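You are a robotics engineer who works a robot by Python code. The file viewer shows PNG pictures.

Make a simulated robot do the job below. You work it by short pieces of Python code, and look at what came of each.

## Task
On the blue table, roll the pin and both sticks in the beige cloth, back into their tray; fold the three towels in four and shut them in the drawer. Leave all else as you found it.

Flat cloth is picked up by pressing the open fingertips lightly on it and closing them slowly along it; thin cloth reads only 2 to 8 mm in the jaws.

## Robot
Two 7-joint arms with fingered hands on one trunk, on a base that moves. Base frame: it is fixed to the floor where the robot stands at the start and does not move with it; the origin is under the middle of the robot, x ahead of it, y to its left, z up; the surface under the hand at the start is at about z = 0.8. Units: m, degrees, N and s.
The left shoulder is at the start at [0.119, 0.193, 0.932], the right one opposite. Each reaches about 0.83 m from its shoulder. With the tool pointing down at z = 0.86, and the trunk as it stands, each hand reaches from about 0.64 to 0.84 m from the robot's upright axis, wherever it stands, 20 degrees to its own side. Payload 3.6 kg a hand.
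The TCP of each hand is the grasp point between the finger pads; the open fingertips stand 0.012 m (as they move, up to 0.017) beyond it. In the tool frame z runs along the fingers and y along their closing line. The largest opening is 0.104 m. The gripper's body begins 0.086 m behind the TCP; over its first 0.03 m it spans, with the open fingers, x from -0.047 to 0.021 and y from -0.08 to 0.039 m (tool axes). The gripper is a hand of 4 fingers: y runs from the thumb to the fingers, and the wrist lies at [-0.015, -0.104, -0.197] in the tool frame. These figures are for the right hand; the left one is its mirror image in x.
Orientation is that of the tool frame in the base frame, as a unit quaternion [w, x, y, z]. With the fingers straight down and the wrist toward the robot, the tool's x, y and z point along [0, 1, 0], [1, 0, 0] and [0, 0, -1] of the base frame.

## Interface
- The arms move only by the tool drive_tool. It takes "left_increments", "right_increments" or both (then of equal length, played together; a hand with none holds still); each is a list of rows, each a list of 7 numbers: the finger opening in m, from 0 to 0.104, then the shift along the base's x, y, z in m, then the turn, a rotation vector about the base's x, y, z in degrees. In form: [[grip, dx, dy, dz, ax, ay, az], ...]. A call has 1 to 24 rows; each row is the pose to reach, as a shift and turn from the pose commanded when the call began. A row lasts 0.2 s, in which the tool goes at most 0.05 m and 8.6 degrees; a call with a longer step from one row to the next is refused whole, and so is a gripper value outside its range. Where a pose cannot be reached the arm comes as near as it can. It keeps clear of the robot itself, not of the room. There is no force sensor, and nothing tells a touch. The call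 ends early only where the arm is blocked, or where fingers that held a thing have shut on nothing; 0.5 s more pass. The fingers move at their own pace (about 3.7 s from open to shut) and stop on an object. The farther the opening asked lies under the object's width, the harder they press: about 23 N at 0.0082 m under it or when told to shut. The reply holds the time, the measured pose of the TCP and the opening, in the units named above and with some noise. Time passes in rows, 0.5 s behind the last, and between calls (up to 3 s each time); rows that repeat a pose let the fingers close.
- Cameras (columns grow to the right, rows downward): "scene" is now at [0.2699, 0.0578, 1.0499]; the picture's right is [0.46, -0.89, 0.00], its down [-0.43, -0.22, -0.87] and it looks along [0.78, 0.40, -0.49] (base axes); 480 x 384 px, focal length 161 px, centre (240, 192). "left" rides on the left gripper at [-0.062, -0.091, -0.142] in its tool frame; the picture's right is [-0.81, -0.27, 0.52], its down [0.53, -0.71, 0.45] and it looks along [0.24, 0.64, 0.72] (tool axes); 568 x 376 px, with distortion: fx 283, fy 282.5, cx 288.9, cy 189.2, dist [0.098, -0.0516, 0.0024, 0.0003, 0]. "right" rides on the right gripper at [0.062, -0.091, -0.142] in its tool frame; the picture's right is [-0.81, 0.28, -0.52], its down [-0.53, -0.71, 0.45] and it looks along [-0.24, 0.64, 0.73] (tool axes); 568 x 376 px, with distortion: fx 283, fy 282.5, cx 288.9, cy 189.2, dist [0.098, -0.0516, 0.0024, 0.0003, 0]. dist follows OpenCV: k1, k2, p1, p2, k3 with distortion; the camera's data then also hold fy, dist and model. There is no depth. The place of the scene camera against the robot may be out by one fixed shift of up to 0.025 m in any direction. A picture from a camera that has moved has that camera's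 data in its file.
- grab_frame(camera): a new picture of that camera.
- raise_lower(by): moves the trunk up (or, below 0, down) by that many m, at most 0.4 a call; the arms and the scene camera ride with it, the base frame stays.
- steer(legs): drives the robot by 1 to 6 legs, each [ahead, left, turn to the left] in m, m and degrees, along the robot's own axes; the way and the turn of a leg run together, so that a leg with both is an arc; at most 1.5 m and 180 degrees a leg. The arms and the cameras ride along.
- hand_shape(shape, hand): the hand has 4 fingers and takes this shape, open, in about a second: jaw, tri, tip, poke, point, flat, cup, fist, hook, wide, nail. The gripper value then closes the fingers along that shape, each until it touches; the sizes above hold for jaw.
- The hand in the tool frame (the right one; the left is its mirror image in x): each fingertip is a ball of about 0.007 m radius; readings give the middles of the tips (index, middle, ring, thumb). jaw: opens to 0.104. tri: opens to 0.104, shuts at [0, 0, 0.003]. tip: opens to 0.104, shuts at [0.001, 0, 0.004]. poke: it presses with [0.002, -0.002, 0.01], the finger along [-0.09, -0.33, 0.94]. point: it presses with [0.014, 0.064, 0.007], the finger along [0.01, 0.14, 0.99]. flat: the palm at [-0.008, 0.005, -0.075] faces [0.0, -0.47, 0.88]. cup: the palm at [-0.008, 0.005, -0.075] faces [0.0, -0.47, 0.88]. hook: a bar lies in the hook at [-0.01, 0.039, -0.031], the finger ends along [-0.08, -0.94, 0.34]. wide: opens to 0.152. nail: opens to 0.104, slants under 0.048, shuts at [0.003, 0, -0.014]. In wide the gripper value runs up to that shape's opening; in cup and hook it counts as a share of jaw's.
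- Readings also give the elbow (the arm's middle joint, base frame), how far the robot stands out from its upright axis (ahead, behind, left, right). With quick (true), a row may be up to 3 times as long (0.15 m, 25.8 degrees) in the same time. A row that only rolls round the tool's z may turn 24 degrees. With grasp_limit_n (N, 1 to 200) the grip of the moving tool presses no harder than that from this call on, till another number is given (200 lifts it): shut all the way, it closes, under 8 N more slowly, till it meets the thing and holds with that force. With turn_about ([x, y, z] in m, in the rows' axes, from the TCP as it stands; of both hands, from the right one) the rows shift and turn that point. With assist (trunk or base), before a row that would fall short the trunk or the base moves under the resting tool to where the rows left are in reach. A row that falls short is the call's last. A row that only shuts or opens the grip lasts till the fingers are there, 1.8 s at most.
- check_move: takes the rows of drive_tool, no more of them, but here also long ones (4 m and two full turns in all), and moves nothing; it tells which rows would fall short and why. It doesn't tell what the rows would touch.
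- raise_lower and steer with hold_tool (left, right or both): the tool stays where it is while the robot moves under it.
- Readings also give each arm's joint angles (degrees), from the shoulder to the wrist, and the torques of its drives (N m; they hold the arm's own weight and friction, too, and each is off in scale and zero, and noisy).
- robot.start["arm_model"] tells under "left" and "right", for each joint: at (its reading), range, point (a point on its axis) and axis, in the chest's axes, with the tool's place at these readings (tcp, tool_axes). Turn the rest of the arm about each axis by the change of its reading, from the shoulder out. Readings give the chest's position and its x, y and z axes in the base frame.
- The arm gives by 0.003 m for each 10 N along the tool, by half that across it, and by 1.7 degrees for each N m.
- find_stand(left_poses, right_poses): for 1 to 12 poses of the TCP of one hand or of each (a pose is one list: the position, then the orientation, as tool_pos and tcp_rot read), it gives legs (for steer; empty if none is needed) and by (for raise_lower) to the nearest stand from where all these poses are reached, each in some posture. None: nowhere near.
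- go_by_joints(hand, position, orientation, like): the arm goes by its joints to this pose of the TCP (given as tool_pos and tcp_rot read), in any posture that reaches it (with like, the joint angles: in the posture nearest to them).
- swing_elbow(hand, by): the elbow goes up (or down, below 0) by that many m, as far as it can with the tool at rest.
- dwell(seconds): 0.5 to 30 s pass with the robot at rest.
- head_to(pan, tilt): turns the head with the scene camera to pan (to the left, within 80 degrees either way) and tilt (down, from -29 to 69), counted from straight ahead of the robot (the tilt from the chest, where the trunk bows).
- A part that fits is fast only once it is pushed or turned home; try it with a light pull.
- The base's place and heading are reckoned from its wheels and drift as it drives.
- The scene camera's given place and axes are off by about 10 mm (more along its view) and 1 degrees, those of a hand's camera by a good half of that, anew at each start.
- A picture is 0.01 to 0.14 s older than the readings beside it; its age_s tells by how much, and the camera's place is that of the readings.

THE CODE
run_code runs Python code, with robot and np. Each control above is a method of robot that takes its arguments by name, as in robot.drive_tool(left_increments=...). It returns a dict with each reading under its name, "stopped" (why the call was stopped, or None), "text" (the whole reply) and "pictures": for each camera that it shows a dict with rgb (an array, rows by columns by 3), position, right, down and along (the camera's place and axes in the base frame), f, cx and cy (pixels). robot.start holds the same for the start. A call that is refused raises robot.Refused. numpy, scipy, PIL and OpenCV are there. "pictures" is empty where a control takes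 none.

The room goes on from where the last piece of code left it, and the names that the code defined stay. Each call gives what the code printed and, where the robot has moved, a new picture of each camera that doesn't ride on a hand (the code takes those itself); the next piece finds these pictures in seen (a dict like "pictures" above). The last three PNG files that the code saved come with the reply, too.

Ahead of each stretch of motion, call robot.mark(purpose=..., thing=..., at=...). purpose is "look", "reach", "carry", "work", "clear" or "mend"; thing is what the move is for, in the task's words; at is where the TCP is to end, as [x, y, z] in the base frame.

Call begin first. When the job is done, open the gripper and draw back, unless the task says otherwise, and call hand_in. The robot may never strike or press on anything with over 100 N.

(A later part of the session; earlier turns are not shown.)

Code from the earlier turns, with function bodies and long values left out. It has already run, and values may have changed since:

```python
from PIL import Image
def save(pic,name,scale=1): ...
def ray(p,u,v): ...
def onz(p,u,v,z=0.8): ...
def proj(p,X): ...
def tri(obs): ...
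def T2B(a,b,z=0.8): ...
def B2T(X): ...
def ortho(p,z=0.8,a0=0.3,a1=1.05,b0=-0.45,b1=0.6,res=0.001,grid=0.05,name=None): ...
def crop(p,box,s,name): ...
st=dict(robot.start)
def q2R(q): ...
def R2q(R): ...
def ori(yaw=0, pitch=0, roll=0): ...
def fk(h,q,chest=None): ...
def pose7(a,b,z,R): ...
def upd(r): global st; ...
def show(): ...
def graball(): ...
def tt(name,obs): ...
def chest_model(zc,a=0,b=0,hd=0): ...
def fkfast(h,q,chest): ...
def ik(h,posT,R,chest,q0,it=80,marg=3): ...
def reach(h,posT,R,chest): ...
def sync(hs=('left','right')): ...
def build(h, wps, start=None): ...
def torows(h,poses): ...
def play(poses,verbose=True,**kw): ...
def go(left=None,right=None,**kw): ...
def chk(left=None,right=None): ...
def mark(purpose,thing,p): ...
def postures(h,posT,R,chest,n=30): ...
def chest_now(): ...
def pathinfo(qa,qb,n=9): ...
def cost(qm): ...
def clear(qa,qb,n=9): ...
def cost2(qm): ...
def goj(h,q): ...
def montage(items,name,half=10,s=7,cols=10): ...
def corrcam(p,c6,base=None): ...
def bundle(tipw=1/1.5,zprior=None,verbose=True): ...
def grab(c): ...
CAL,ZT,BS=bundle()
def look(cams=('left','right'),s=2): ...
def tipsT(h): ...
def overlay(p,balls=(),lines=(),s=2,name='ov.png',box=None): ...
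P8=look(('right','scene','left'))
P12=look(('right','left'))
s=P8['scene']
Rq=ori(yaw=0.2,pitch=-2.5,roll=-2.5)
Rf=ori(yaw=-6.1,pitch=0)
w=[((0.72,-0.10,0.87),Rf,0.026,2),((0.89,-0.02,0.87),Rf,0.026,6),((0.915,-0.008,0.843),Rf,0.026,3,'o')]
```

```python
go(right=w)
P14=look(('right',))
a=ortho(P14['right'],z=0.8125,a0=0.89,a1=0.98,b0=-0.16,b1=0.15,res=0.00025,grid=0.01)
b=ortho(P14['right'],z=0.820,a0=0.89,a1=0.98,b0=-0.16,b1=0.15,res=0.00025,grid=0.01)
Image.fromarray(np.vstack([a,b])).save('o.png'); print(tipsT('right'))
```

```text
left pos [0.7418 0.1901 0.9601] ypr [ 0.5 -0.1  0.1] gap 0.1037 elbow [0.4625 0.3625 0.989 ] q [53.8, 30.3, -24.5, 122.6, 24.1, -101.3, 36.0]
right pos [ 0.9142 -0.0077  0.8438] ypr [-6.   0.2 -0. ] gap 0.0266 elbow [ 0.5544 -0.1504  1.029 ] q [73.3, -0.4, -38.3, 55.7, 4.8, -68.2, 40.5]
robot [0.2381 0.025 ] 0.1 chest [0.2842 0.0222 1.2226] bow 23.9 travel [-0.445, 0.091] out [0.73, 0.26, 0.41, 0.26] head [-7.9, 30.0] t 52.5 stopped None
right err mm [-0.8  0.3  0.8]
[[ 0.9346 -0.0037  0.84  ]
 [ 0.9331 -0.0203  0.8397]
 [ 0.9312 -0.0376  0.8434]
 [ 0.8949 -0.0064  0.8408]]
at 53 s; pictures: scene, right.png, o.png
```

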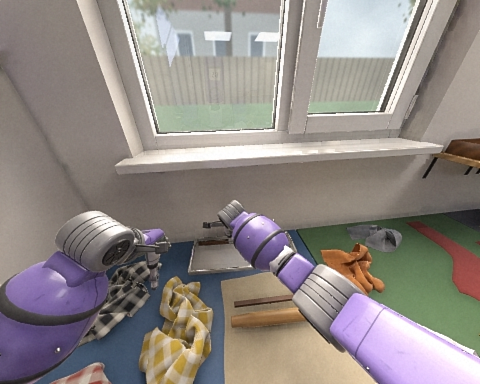

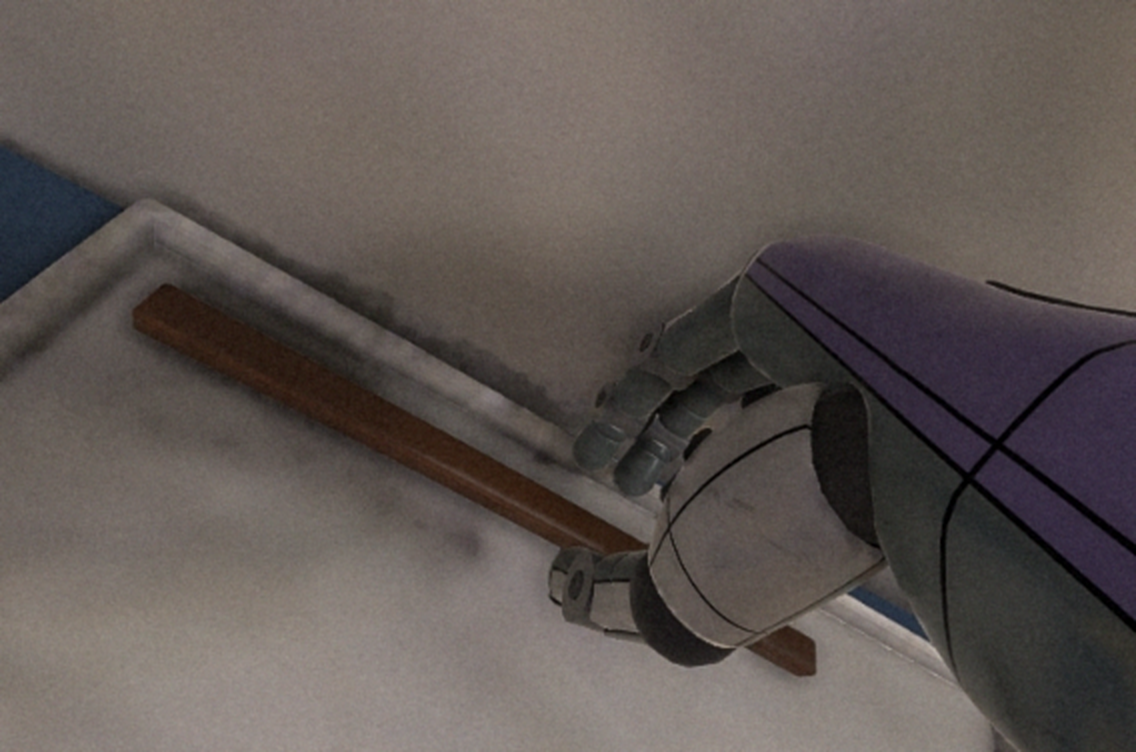

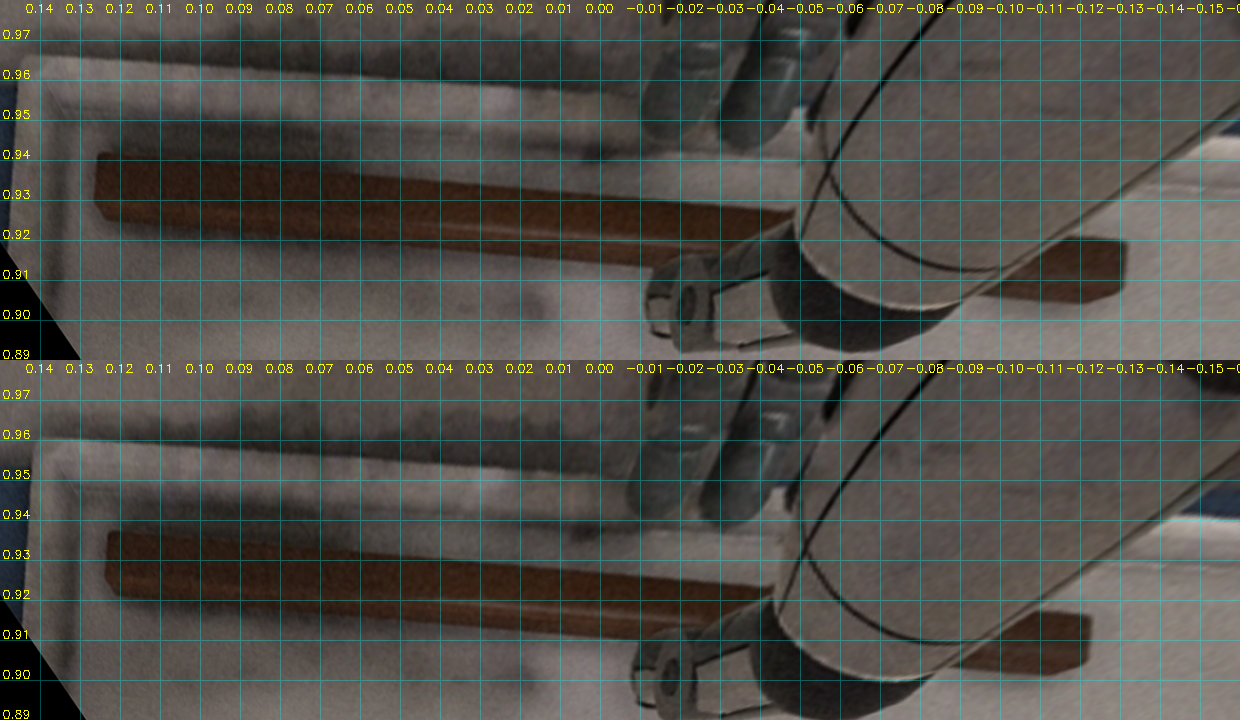

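```python
Rf=ori(yaw=-5.1)
mark('work','far stick',(0.890,-0.002,0.8205))
go(right=[((0.908,-0.003,0.83),Rf,0.026,2),((0.908,-0.003,0.8205),Rf,0.026,2,'o'),((0.890,-0.0015,0.8205),Rf,0.026,4),((0.893,-0.002,0.829),Rf,0.026,1),((0.908,-0.003,0.83),Rf,0.026,2,'o')])
P15=look(('right',))
ortho(P15['right'],z=0.8125,a0=0.88,a1=0.98,b0=-0.16,b1=0.15,res=0.00025,grid=0.01,name='o.png');print(tipsT('right'))
```

```text
left pos [0.7419 0.1901 0.9602] ypr [ 0.5 -0.1  0.1] gap 0.1037 elbow [0.4625 0.3625 0.989 ] q [53.8, 30.3, -24.5, 122.6, 24.1, -101.3, 36.0]
right pos [ 0.9078 -0.0029  0.8306] ypr [-5.3  0.2 -0. ] gap 0.0269 elbow [ 0.5504 -0.1518  1.024 ] q [72.3, 0.1, -40.3, 56.0, 5.3, -66.9, 41.7]
robot [0.2381 0.025 ] 0.1 chest [0.2843 0.0221 1.2227] bow 23.9 travel [-0.445, 0.091] out [0.72, 0.26, 0.41, 0.26] head [-7.9, 30.0] t 55.2 stopped None
right err mm [-0.2  0.1  0.6]
[[ 0.9282  0.0013  0.8268]
 [ 0.9269 -0.0153  0.8265]
 [ 0.9251 -0.0327  0.8302]
 [ 0.8866 -0.0021  0.8274]]
at 55 s; pictures: scene, right.png, o.png
```

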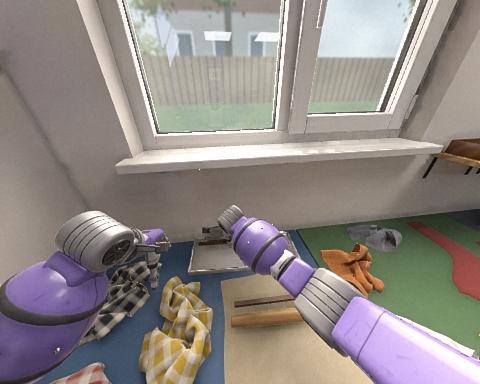

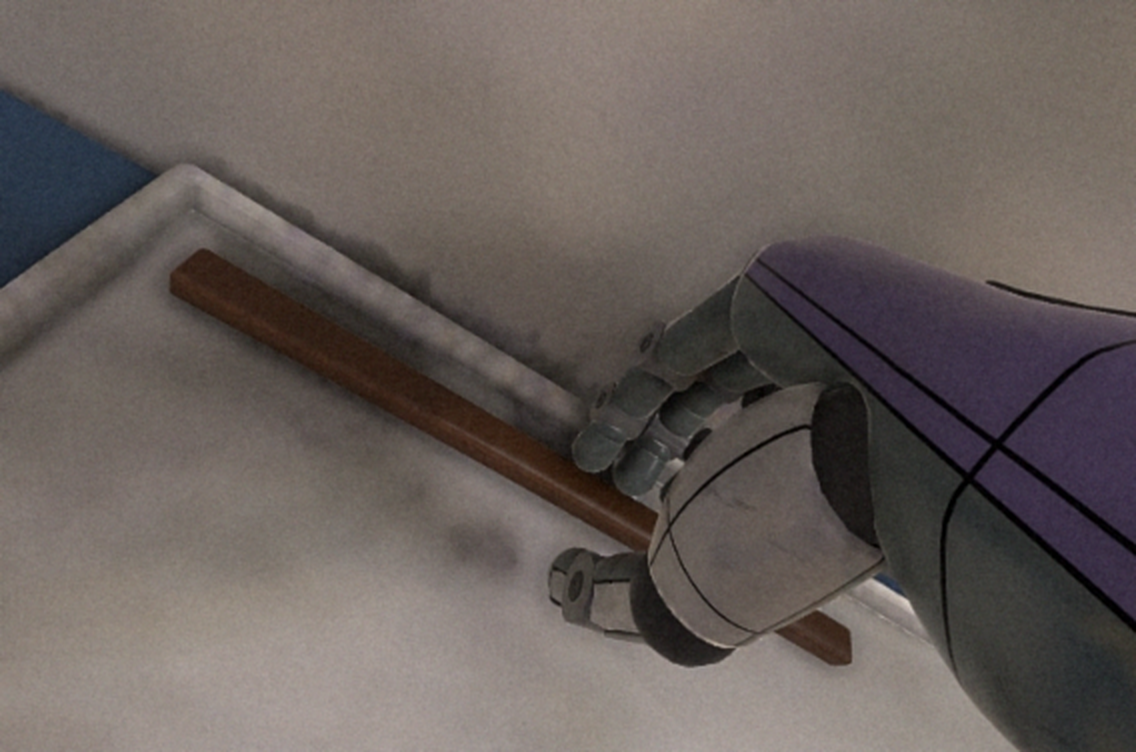

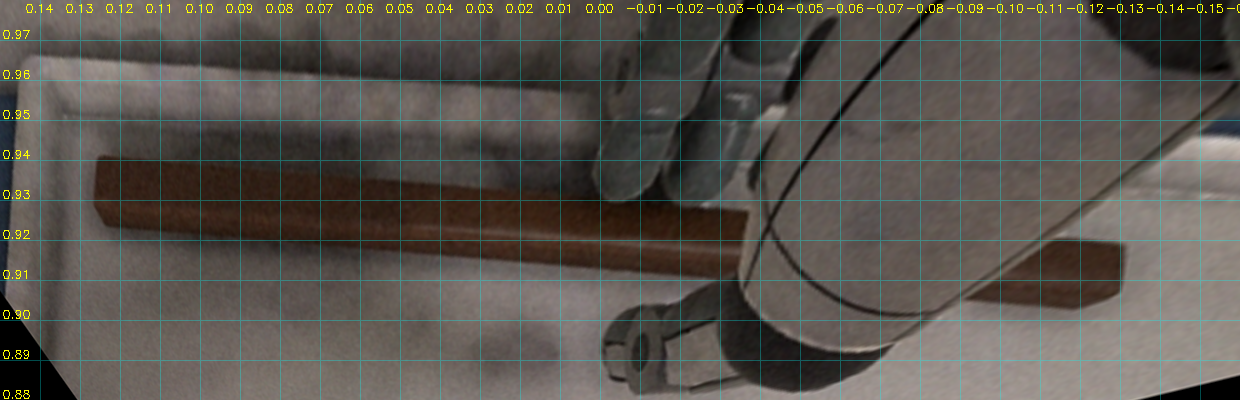

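```python
Rf2=ori(yaw=-5.1,pitch=-2.5)
mark('work','far stick',(0.905,-0.003,0.8145))
go(right=[((0.9155,-0.0035,0.826),Rf2,0.026,1),((0.9155,-0.0035,0.8145),Rf2,0.026,3,'o')]);print(tipsT('right'),st['right_joint torques'])
go(right=[((0.905,-0.003,0.8135),Rf2,0.026,3,'o')]);print(tipsT('right'),st['right_joint torques'])
P15=look(('right',))
ortho(P15['right'],z=0.8125,a0=0.88,a1=0.98,b0=-0.16,b1=0.15,res=0.00025,grid=0.01,name='o.png');
```

```text
left pos [0.7403 0.1901 0.9606] ypr [0.5 0.1 0.1] gap 0.1037 elbow [0.4625 0.3625 0.989 ] q [53.7, 30.3, -24.5, 122.6, 24.1, -101.2, 36.0]
right pos [ 0.9156 -0.0019  0.8228] ypr [-4.9 -1.1  0.1] gap 0.0259 elbow [ 0.5615 -0.1471  1.039 ] q [75.8, -0.7, -43.6, 48.4, 9.5, -62.9, 41.9]
robot [0.2381 0.025 ] 0.1 chest [0.2824 0.0223 1.2228] bow 23.8 travel [-0.445, 0.091] out [0.73, 0.26, 0.41, 0.26] head [-7.9, 30.0] t 56.4 stopped None
right err mm [0.1 1.6 8.3]
[[ 0.9358  0.0025  0.8185]
 [ 0.9307 -0.0135  0.8202]
 [ 0.9331 -0.0315  0.8219]
 [ 0.8943 -0.0012  0.8201]] [11.23, 0.01, 0.84, 1.67, -0.01, 0.37, 0.07]
left pos [0.7409 0.1903 0.9604] ypr [ 0.5 -0.1  0.1] gap 0.1037 elbow [0.4625 0.3625 0.989 ] q [53.8, 30.3, -24.5, 122.6, 24.1, -101.3, 36.0]
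right pos [ 0.9066 -0.0017  0.821 ] ypr [-4.6 -1.2 -0. ] gap 0.0282 elbow [ 0.5554 -0.153   1.03  ] q [74.0, 0.5, -43.7, 52.7, 9.1, -65.0, 42.4]
robot [0.2382 0.0251] 0.1 chest [0.2832 0.0223 1.2227] bow 23.8 travel [-0.445, 0.091] out [0.72, 0.26, 0.41, 0.26] head [-7.9, 30.0] t 57.5 stopped None
right err mm [1.6 1.3 7.5]
[[ 0.9269  0.0028  0.8167]
 [ 0.9306 -0.0144  0.8153]
 [ 0.9243 -0.0312  0.8201]
 [ 0.8853 -0.0011  0.8184]] [10.84, -1.24, 0.81, 1.11, 0.32, -0.29, -0.02]
at 57 s; pictures: scene, right.png, o.png
```

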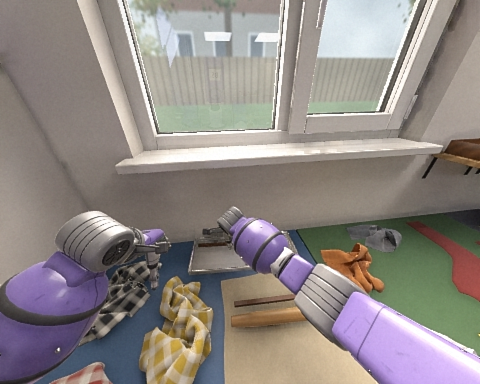

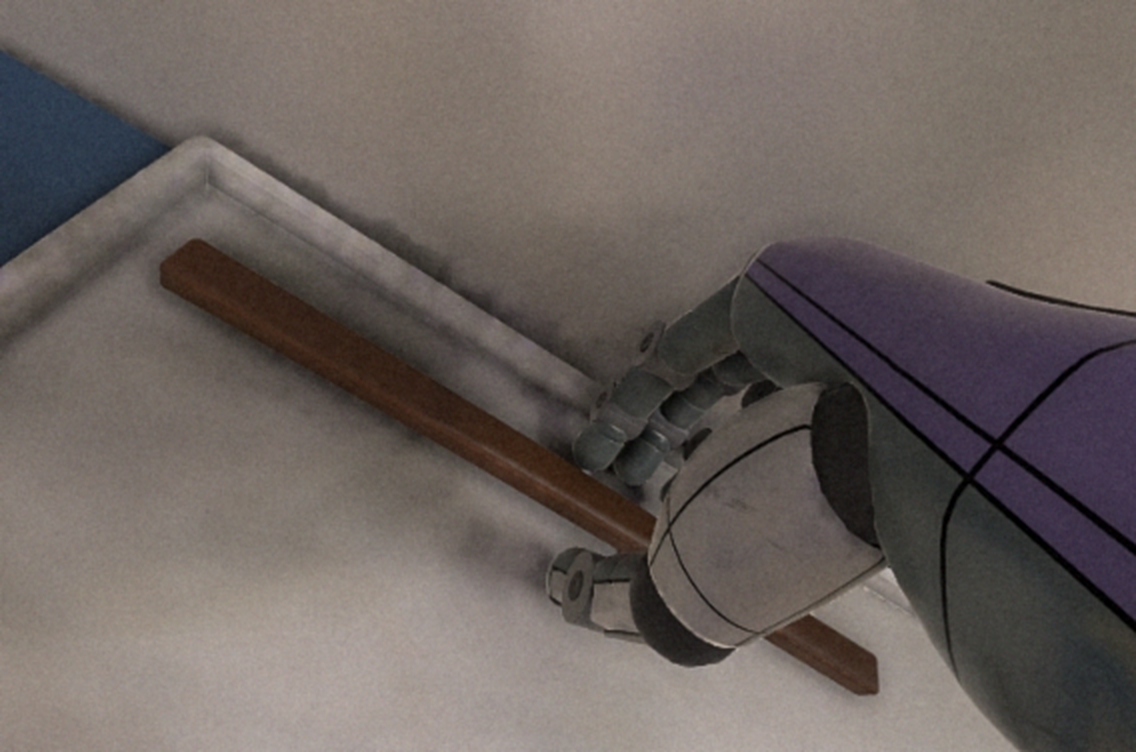

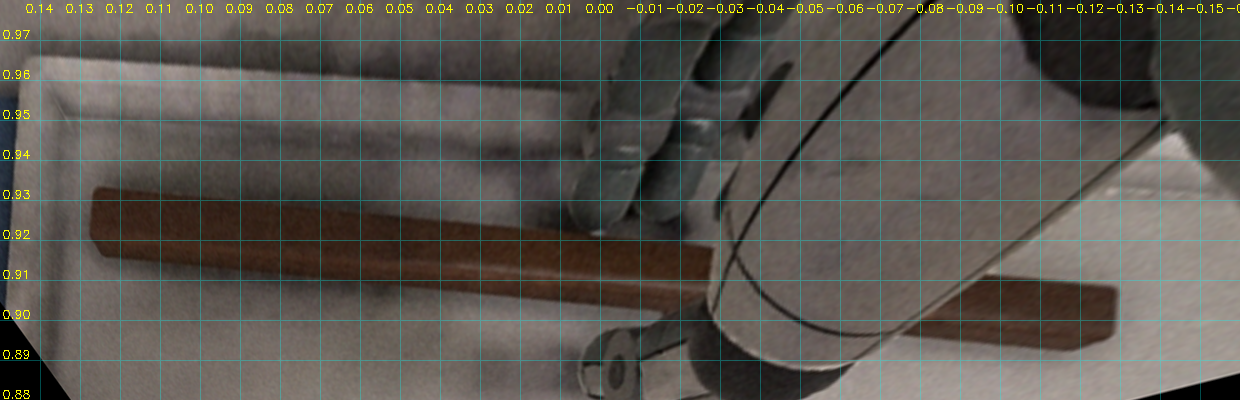

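```python
mark('reach','far stick',(0.906,-0.003,0.818))
go(right=[((0.906,-0.003,0.8155),ori(yaw=-5.3,pitch=-1),0.026,1),(None,None,0.0,1)],grasp_limit_n=10);print(tipsT('right'),st['right_joint torques'])
mark('carry','far stick',(0.68,-0.121,0.823))
go(right=[((0.903,-0.003,0.85),None,0.0,4)]); print(st['right_fingertips'])
P16=look(('right','left'))
```

```text
left pos [0.7417 0.1902 0.9602] ypr [ 0.5 -0.1  0.1] gap 0.1037 elbow [0.4625 0.3625 0.989 ] q [53.8, 30.3, -24.4, 122.6, 24.1, -101.3, 36.0]
right pos [ 0.9055 -0.0023  0.817 ] ypr [-5.3 -0.9  0.1] gap 0.0102 elbow [ 0.5536 -0.1544  1.027 ] q [73.3, 0.7, -43.9, 53.3, 8.3, -64.9, 43.5]
robot [0.2381 0.025 ] 0.1 chest [0.284  0.0223 1.2227] bow 23.9 travel [-0.445, 0.091] out [0.71, 0.26, 0.41, 0.26] head [-7.9, 30.0] t 59.4 stopped None
right err mm [-0.5  0.7  1.5]
[[ 0.918   0.0017  0.8125]
 [ 0.9151 -0.0145  0.8126]
 [ 0.9128 -0.0298  0.8167]
 [ 0.8928 -0.0013  0.8135]] [14.73, -1.11, 1.87, 4.28, -0.4, 0.43, 0.04]
left pos [0.7419 0.1902 0.9601] ypr [ 0.5 -0.1  0.1] gap 0.1037 elbow [0.4625 0.3625 0.989 ] q [53.8, 30.3, -24.4, 122.6, 24.1, -101.3, 36.0]
right pos [ 0.9031 -0.0033  0.8507] ypr [-5.3 -0.9  0.1] gap 0.0099 elbow [ 0.5556 -0.162   1.03  ] q [73.9, 2.2, -42.8, 60.0, 9.1, -71.3, 42.7]
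robot [0.2381 0.025 ] 0.1 chest [0.2843 0.0222 1.2227] bow 23.9 travel [-0.445, 0.091] out [0.71, 0.26, 0.41, 0.26] head [-7.9, 30.0] t 60.6 stopped None
right err mm [ 0.1 -0.3  0.7]
[[0.0051, 0.0122, 0.0043], [-0.0113, 0.0108, 0.0042], [-0.027, 0.009, -0.0005], [0.0013, -0.0136, 0.0036]]
at 61 s; pictures: scene, right.png, left.png
```

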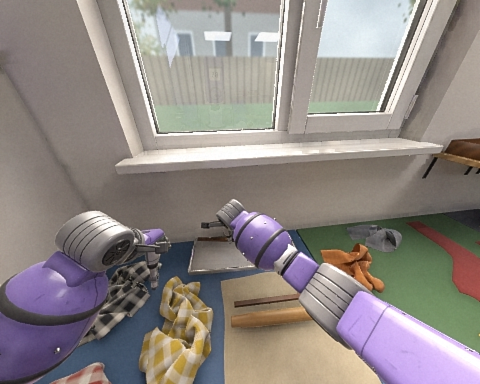

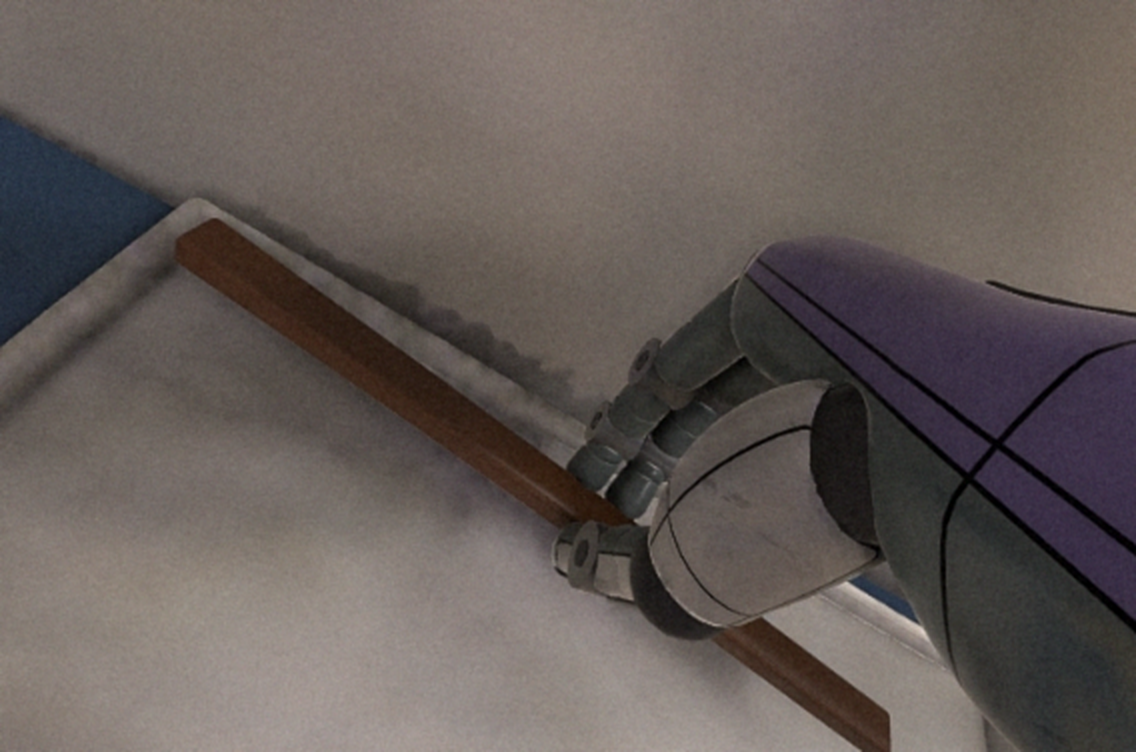

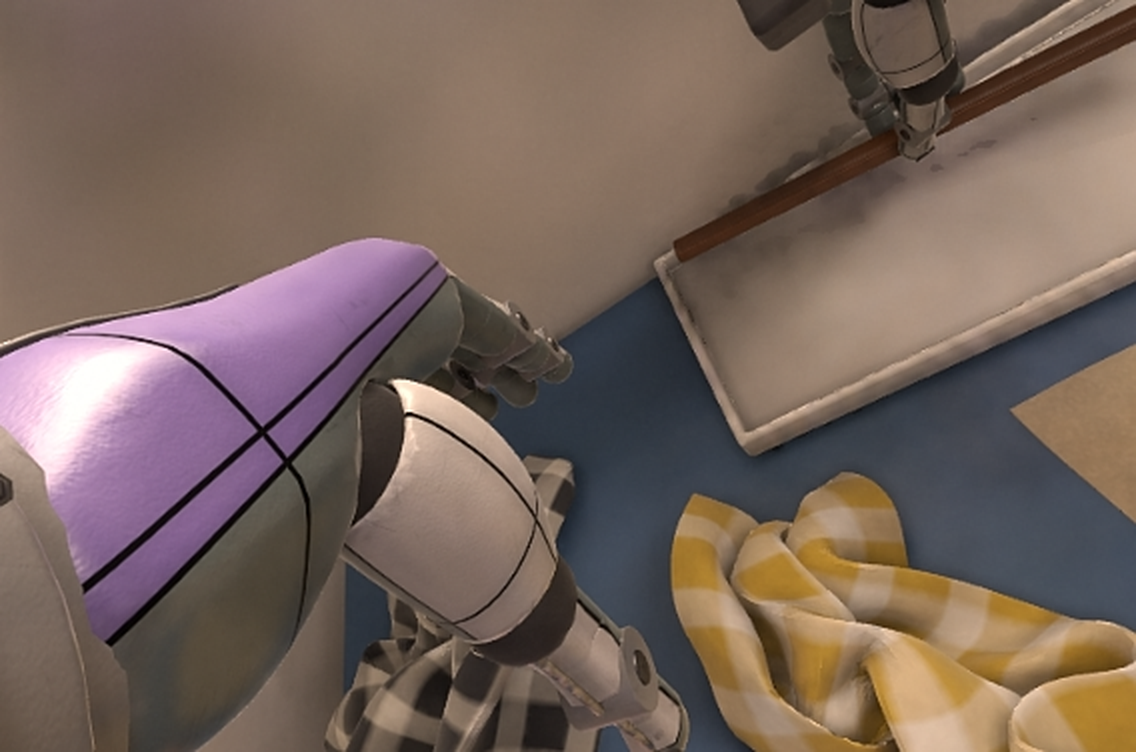

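```python
e1=tt('stick L',[(P16['left'],676/2,246/2),(P16['right'],198/2,230/2)])
Rq=ori(yaw=0.2,pitch=-1,roll=-1.5)
go(right=[((0.86,-0.025,0.862),None,None,2,'i'),((0.70,-0.113,0.858),Rq,None,6),((0.678,-0.121,0.838),Rq,None,3,'o')])
P17=look(('right','scene'))
ortho(P17['right'],z=0.811,a0=0.58,a1=0.80,b0=-0.32,b1=0.08,res=0.0004,grid=0.01,name='o.png');
```

```text
stick L [0.9305 0.1237 0.8481] [0.0012 0.0012]
left pos [0.7419 0.1902 0.96  ] ypr [ 0.5 -0.1  0.1] gap 0.1037 elbow [0.4625 0.3625 0.989 ] q [53.8, 30.3, -24.4, 122.6, 24.1, -101.3, 36.0]
right pos [ 0.6774 -0.1205  0.839 ] ypr [ 0.2 -0.7 -1.3] gap 0.0099 elbow [ 0.3901 -0.3419  0.968 ] q [38.3, 36.7, -38.4, 125.5, 11.2, -85.7, 48.2]
robot [0.2381 0.025 ] 0.1 chest [0.2843 0.0222 1.2227] bow 23.9 travel [-0.445, 0.091] out [0.57, 0.26, 0.41, 0.44] head [-7.9, 30.0] t 63.2 stopped None
right err mm [-0.6  0.5  1. ]
at 63 s; pictures: scene, right.png, scene.png, o.png
```

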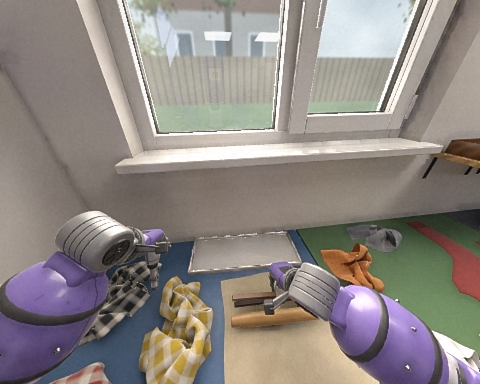

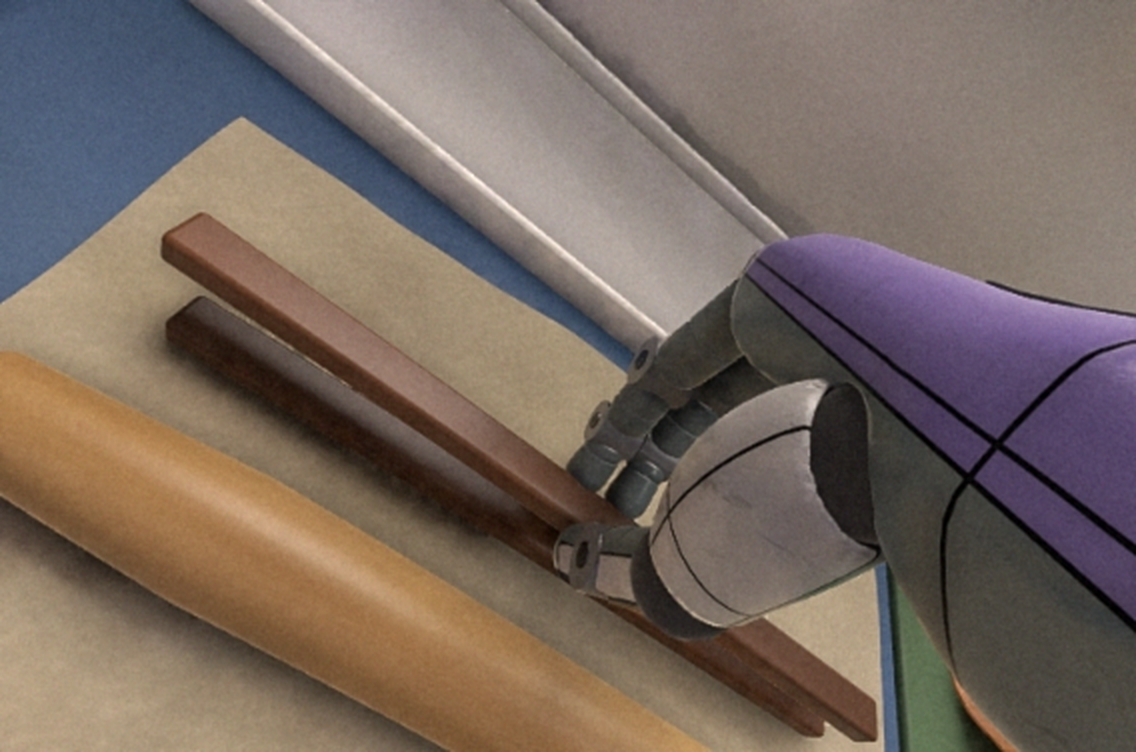

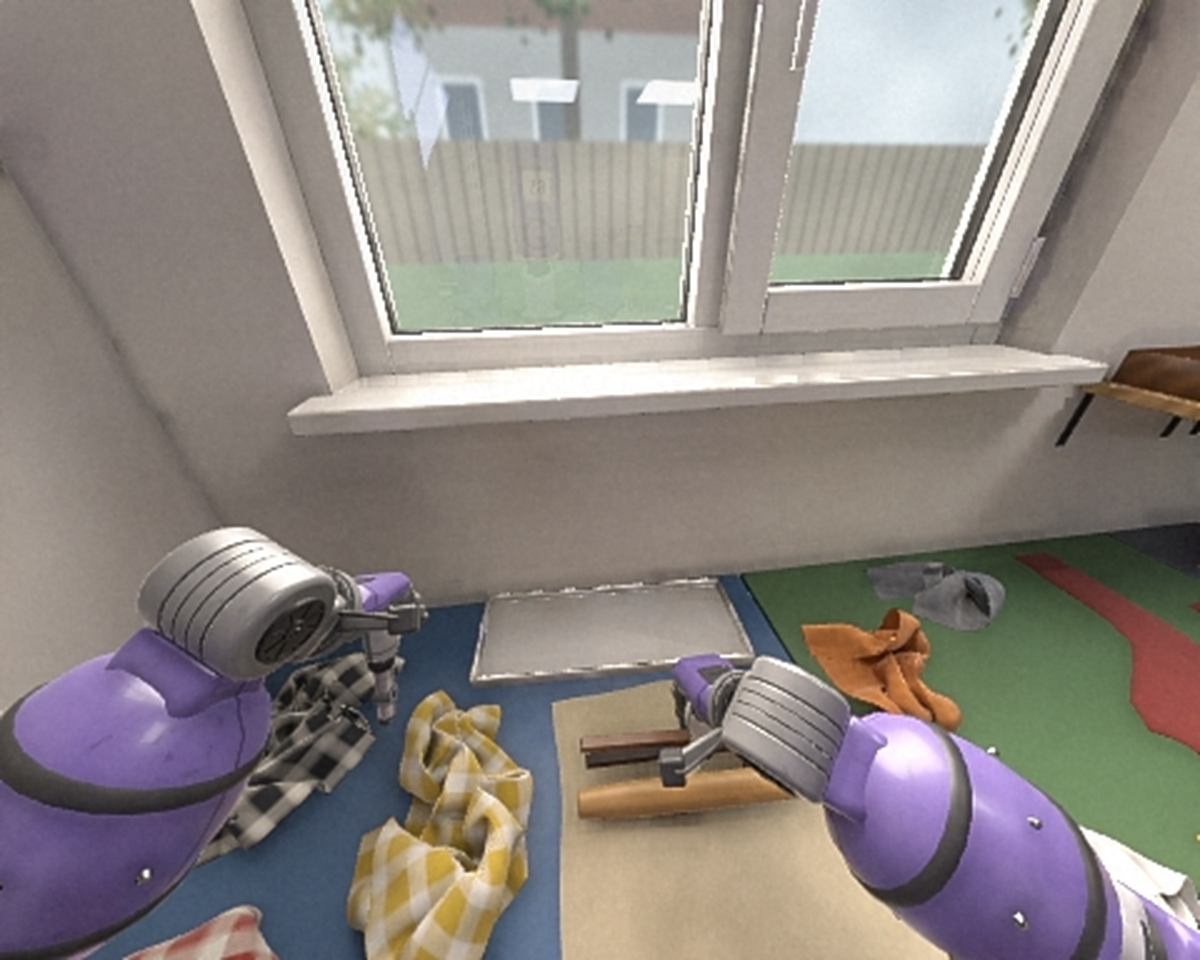

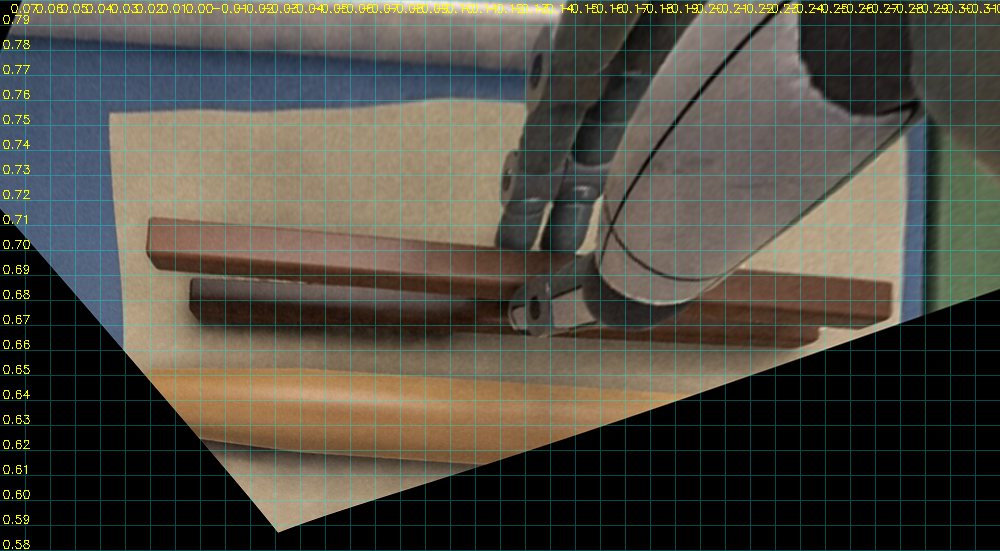

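```python
Rq=ori(yaw=2.5,pitch=-1,roll=-1.5)
go(right=[((0.6785,-0.124,0.8215),Rq,None,4,'o')]);print(st['right_joint torques'])
P18=look(('right',))
```

```text
left pos [0.7418 0.1901 0.96  ] ypr [ 0.5 -0.1  0.1] gap 0.1037 elbow [0.4625 0.3625 0.989 ] q [53.8, 30.3, -24.5, 122.6, 24.1, -101.3, 36.0]
right pos [ 0.6787 -0.1244  0.8217] ypr [ 2.4 -0.8 -1.3] gap 0.0096 elbow [ 0.3831 -0.3474  0.969 ] q [37.0, 37.8, -38.6, 123.1, 11.6, -80.8, 46.5]
robot [0.2381 0.025 ] 0.1 chest [0.2843 0.0221 1.2227] bow 23.9 travel [-0.445, 0.091] out [0.57, 0.26, 0.41, 0.44] head [-7.9, 30.0] t 64.3 stopped None
right err mm [ 0.2 -0.4  0.2]
[7.6, 4.57, 3.38, 4.48, -0.36, 0.62, 0.05]
at 64 s; pictures: scene, right.png
```

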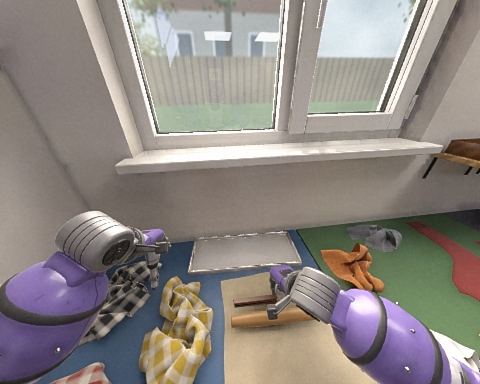

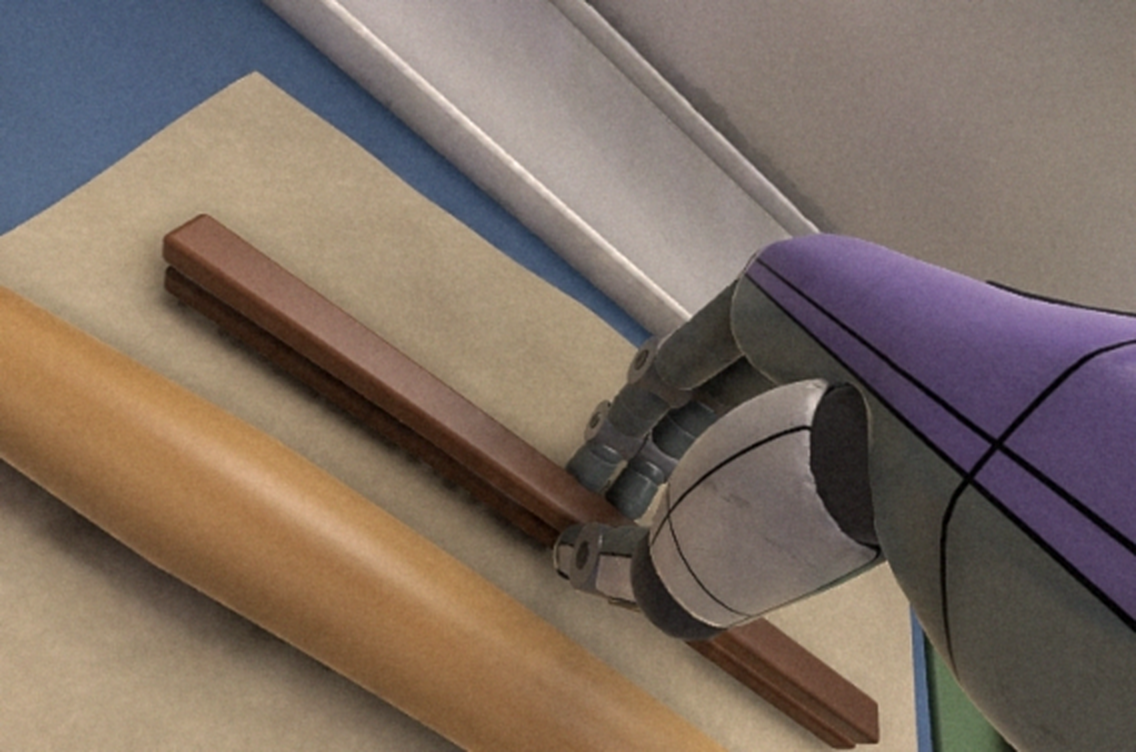

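```python
mark('clear','far stick',(0.68,-0.124,0.86))
go(right=[((0.6785,-0.124,0.8195),Rq,None,1),(None,None,0.022,1),((0.68,-0.125,0.85),Rq,0.026,2,'i')],verbose=False)
mark('reach','beige cloth',(0.734,-0.225,0.81))
Rc=ori(yaw=-1.5)
go(right=[((0.70,-0.16,0.865),Rc,0.034,2),((0.73,-0.222,0.855),Rc,0.034,3),((0.734,-0.225,0.835),Rc,0.034,8,'o')],
   left=[((0.74,0.13,0.95),Rc,0.034,4,'i'),((0.737,0.0,0.89),Rc,0.034,5),((0.736,-0.022,0.835),Rc,0.034,4,'o')],grasp_limit_n=200)
P19=look(('right','left'))
a=ortho(P19['left'],z=0.801,a0=0.60,a1=0.82,b0=-0.34,b1=0.08,res=0.0004,grid=0.02)
b=ortho(P19['right'],z=0.801,a0=0.60,a1=0.82,b0=-0.34,b1=0.08,res=0.0004,grid=0.02)
Image.fromarray(np.vstack([a,b])).save('o.png'); print(tipsT('left'),tipsT('right'))
```

```text
left pos [ 0.7356 -0.0225  0.8355] ypr [-1.6 -0.1 -0.1] gap 0.0336 elbow [0.48   0.2296 0.957 ] q [55.3, 7.0, -54.2, 98.7, 0.2, -89.1, 53.2]
right pos [ 0.7341 -0.225   0.8352] ypr [-1.3  0.2 -0.1] gap 0.033 elbow [ 0.3837 -0.3886  1.005 ] q [38.4, 47.0, -27.9, 113.3, 25.6, -69.8, 39.8]
robot [0.2381 0.025 ] 0.1 chest [0.2844 0.0222 1.2224] bow 23.9 travel [-0.445, 0.091] out [0.55, 0.26, 0.27, 0.49] head [-7.9, 30.0] t 69.3 stopped None
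left err mm [-0.4 -0.5  0.5]
right err mm [ 0.1 -0.   0.2]
[[ 0.7592 -0.0291  0.8322]
 [ 0.7597 -0.0117  0.8314]
 [ 0.7612  0.0036  0.8354]
 [ 0.7116 -0.0221  0.8327]] [[ 0.7584 -0.22    0.8311]
 [ 0.7577 -0.2359  0.8316]
 [ 0.7582 -0.2535  0.8356]
 [ 0.7095 -0.2245  0.8313]]
at 69 s; pictures: scene, right.png, left.png, o.png
```

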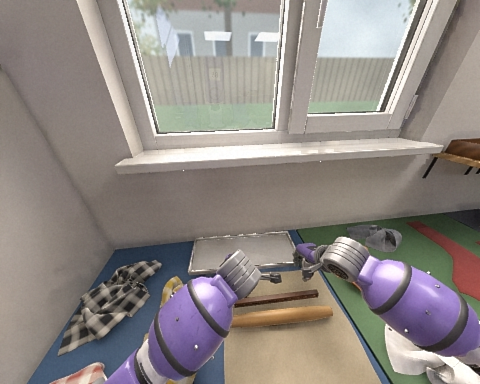

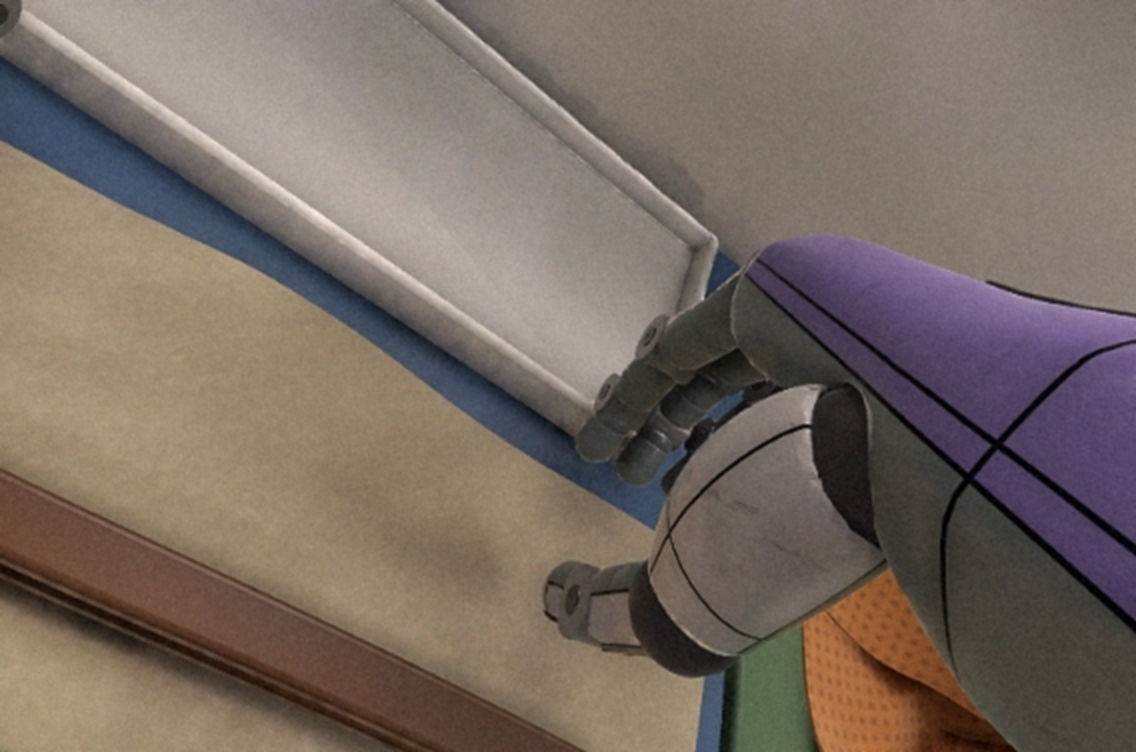

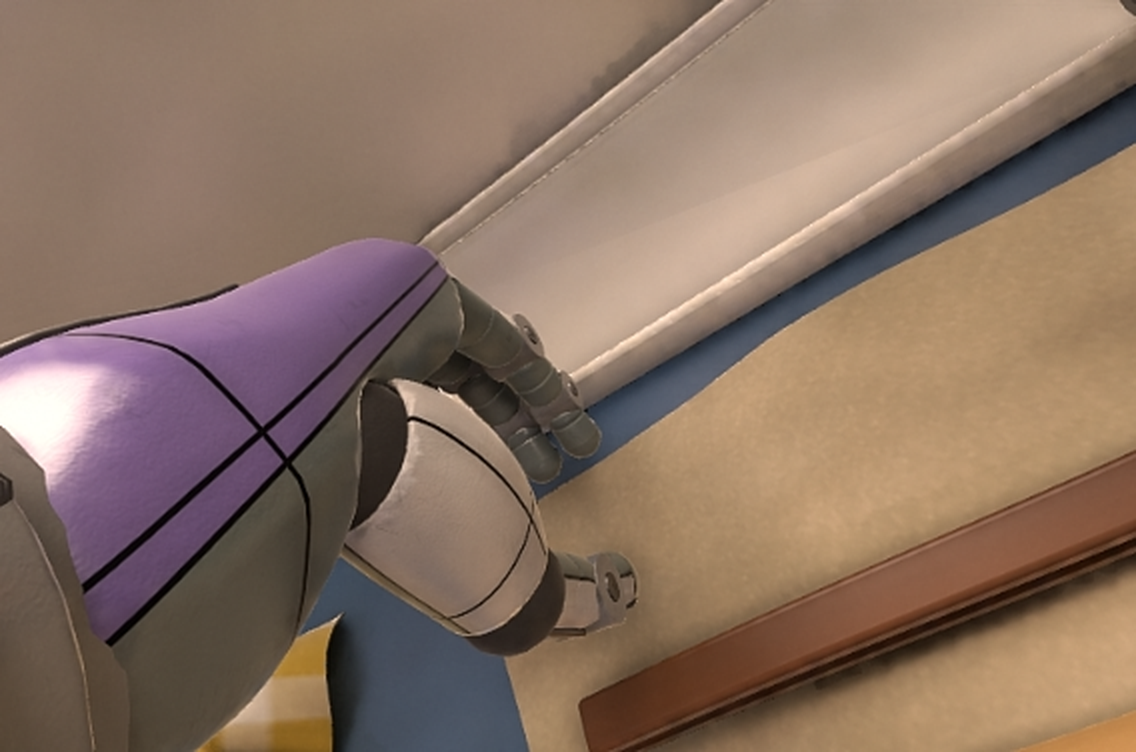

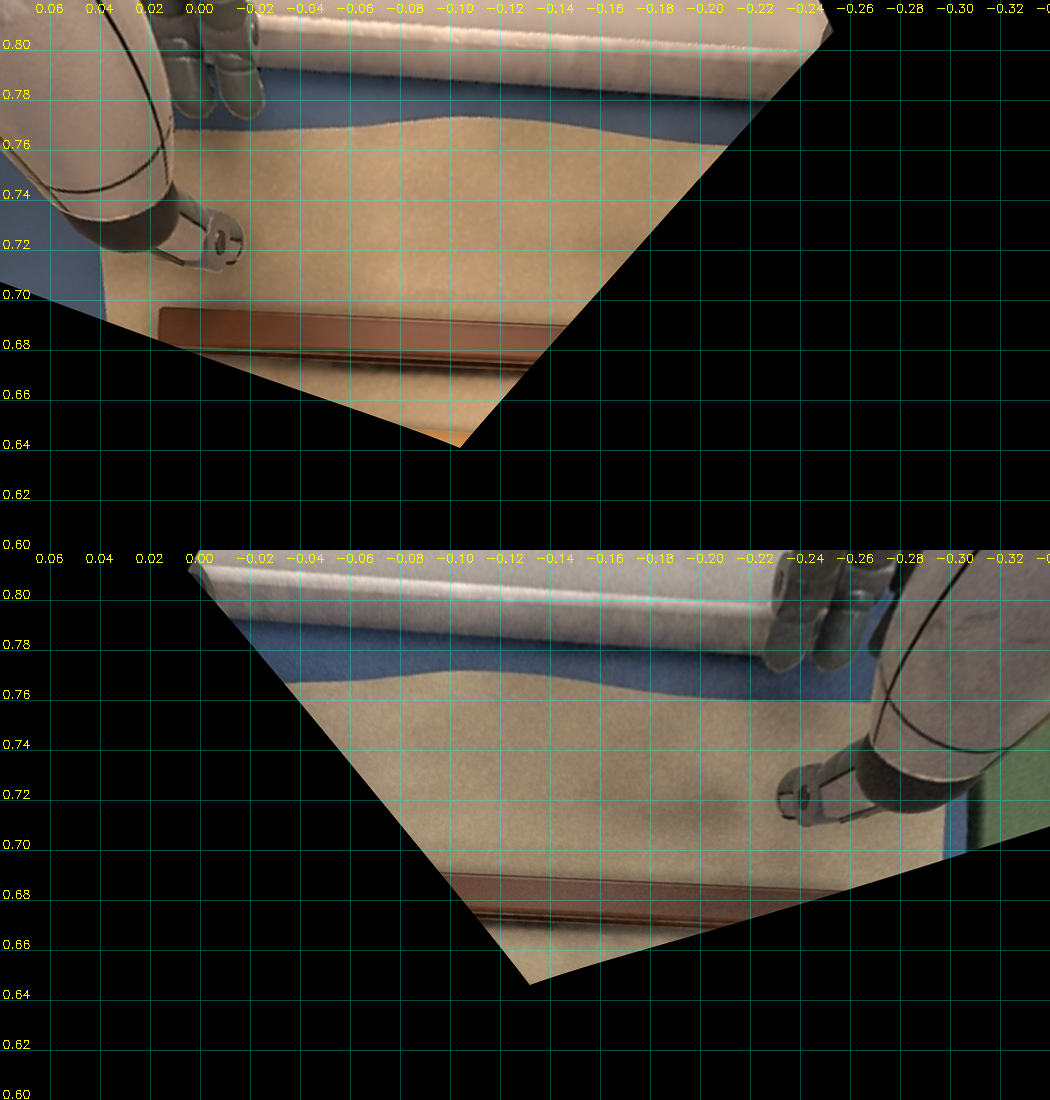

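```python
go(right=[((0.728,-0.225,0.809),Rc,None,4,'o')],left=[((0.736,-0.022,0.809),Rc,None,4,'o')])
print(tipsT('left'),tipsT('right'),st['left_joint torques'],st['right_joint torques'])
go(right=[((0.718,-0.225,0.809),Rc,0.014,4,'g'),((0.713,-0.225,0.809),Rc,0.0,3),(None,None,0.0,2)],left=[((0.726,-0.022,0.809),Rc,0.014,4,'g'),((0.721,-0.022,0.809),Rc,0.0,3),(None,None,0.0,2)])
print(tipsT('left'),tipsT('right'))
P20=look(('right','left'))
```

```text
left pos [ 0.7363 -0.0224  0.8134] ypr [-1.5  0.1 -0.1] gap 0.0336 elbow [0.4733 0.2295 0.952 ] q [53.8, 7.1, -54.7, 95.8, -1.2, -85.0, 53.9]
right pos [ 0.728  -0.2245  0.8115] ypr [-1.3  0.3 -0.1] gap 0.0333 elbow [ 0.3752 -0.3857  0.998 ] q [35.8, 46.1, -28.5, 111.4, 23.1, -66.3, 40.1]
robot [0.2381 0.025 ] 0.1 chest [0.2835 0.0225 1.2227] bow 23.8 travel [-0.445, 0.091] out [0.55, 0.26, 0.27, 0.49] head [-7.9, 30.0] t 70.6 stopped None
left err mm [ 0.3 -0.4  4.4]
right err mm [0.  0.5 2.5]
[[ 0.7591 -0.0287  0.8092]
 [ 0.7594 -0.0127  0.8092]
 [ 0.7619  0.0038  0.8134]
 [ 0.7109 -0.0209  0.8103]] [[ 0.7524 -0.2195  0.8074]
 [ 0.7517 -0.2354  0.8079]
 [ 0.7522 -0.253   0.8119]
 [ 0.7032 -0.2252  0.8083]] [7.41, -3.13, 3.02, 5.07, 0.21, -0.07, 0.01] [7.14, 6.61, 2.91, 3.55, -0.03, 0.21, 0.02]
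left pos [ 0.721  -0.0228  0.8126] ypr [-1.6  0.2 -0.3] gap 0.0054 elbow [0.4643 0.2337 0.947 ] q [52.0, 7.9, -55.4, 99.0, -2.4, -86.4, 54.7]
right pos [ 0.7126 -0.2249  0.8105] ypr [-1.3  0.3 -0.1] gap 0.0058 elbow [ 0.3623 -0.3918  1.001 ] q [32.8, 47.6, -27.6, 114.4, 22.3, -66.2, 41.7]
robot [0.2381 0.025 ] 0.1 chest [0.2837 0.0222 1.2225] bow 23.9 travel [-0.445, 0.091] out [0.53, 0.26, 0.28, 0.49] head [-7.9, 30.0] t 72.9 stopped None
left err mm [-0.  -0.8  3.6]
right err mm [-0.4  0.1  1.5]
[[ 0.7302 -0.0287  0.8097]
 [ 0.7264 -0.0121  0.8102]
 [ 0.7274  0.0045  0.8122]
 [ 0.7242 -0.0234  0.8158]] [[ 0.723  -0.2193  0.8076]
 [ 0.7182 -0.2361  0.8092]
 [ 0.7173 -0.2528  0.811 ]
 [ 0.7194 -0.2253  0.8133]]
at 74 s; pictures: scene, right.png, left.png
```

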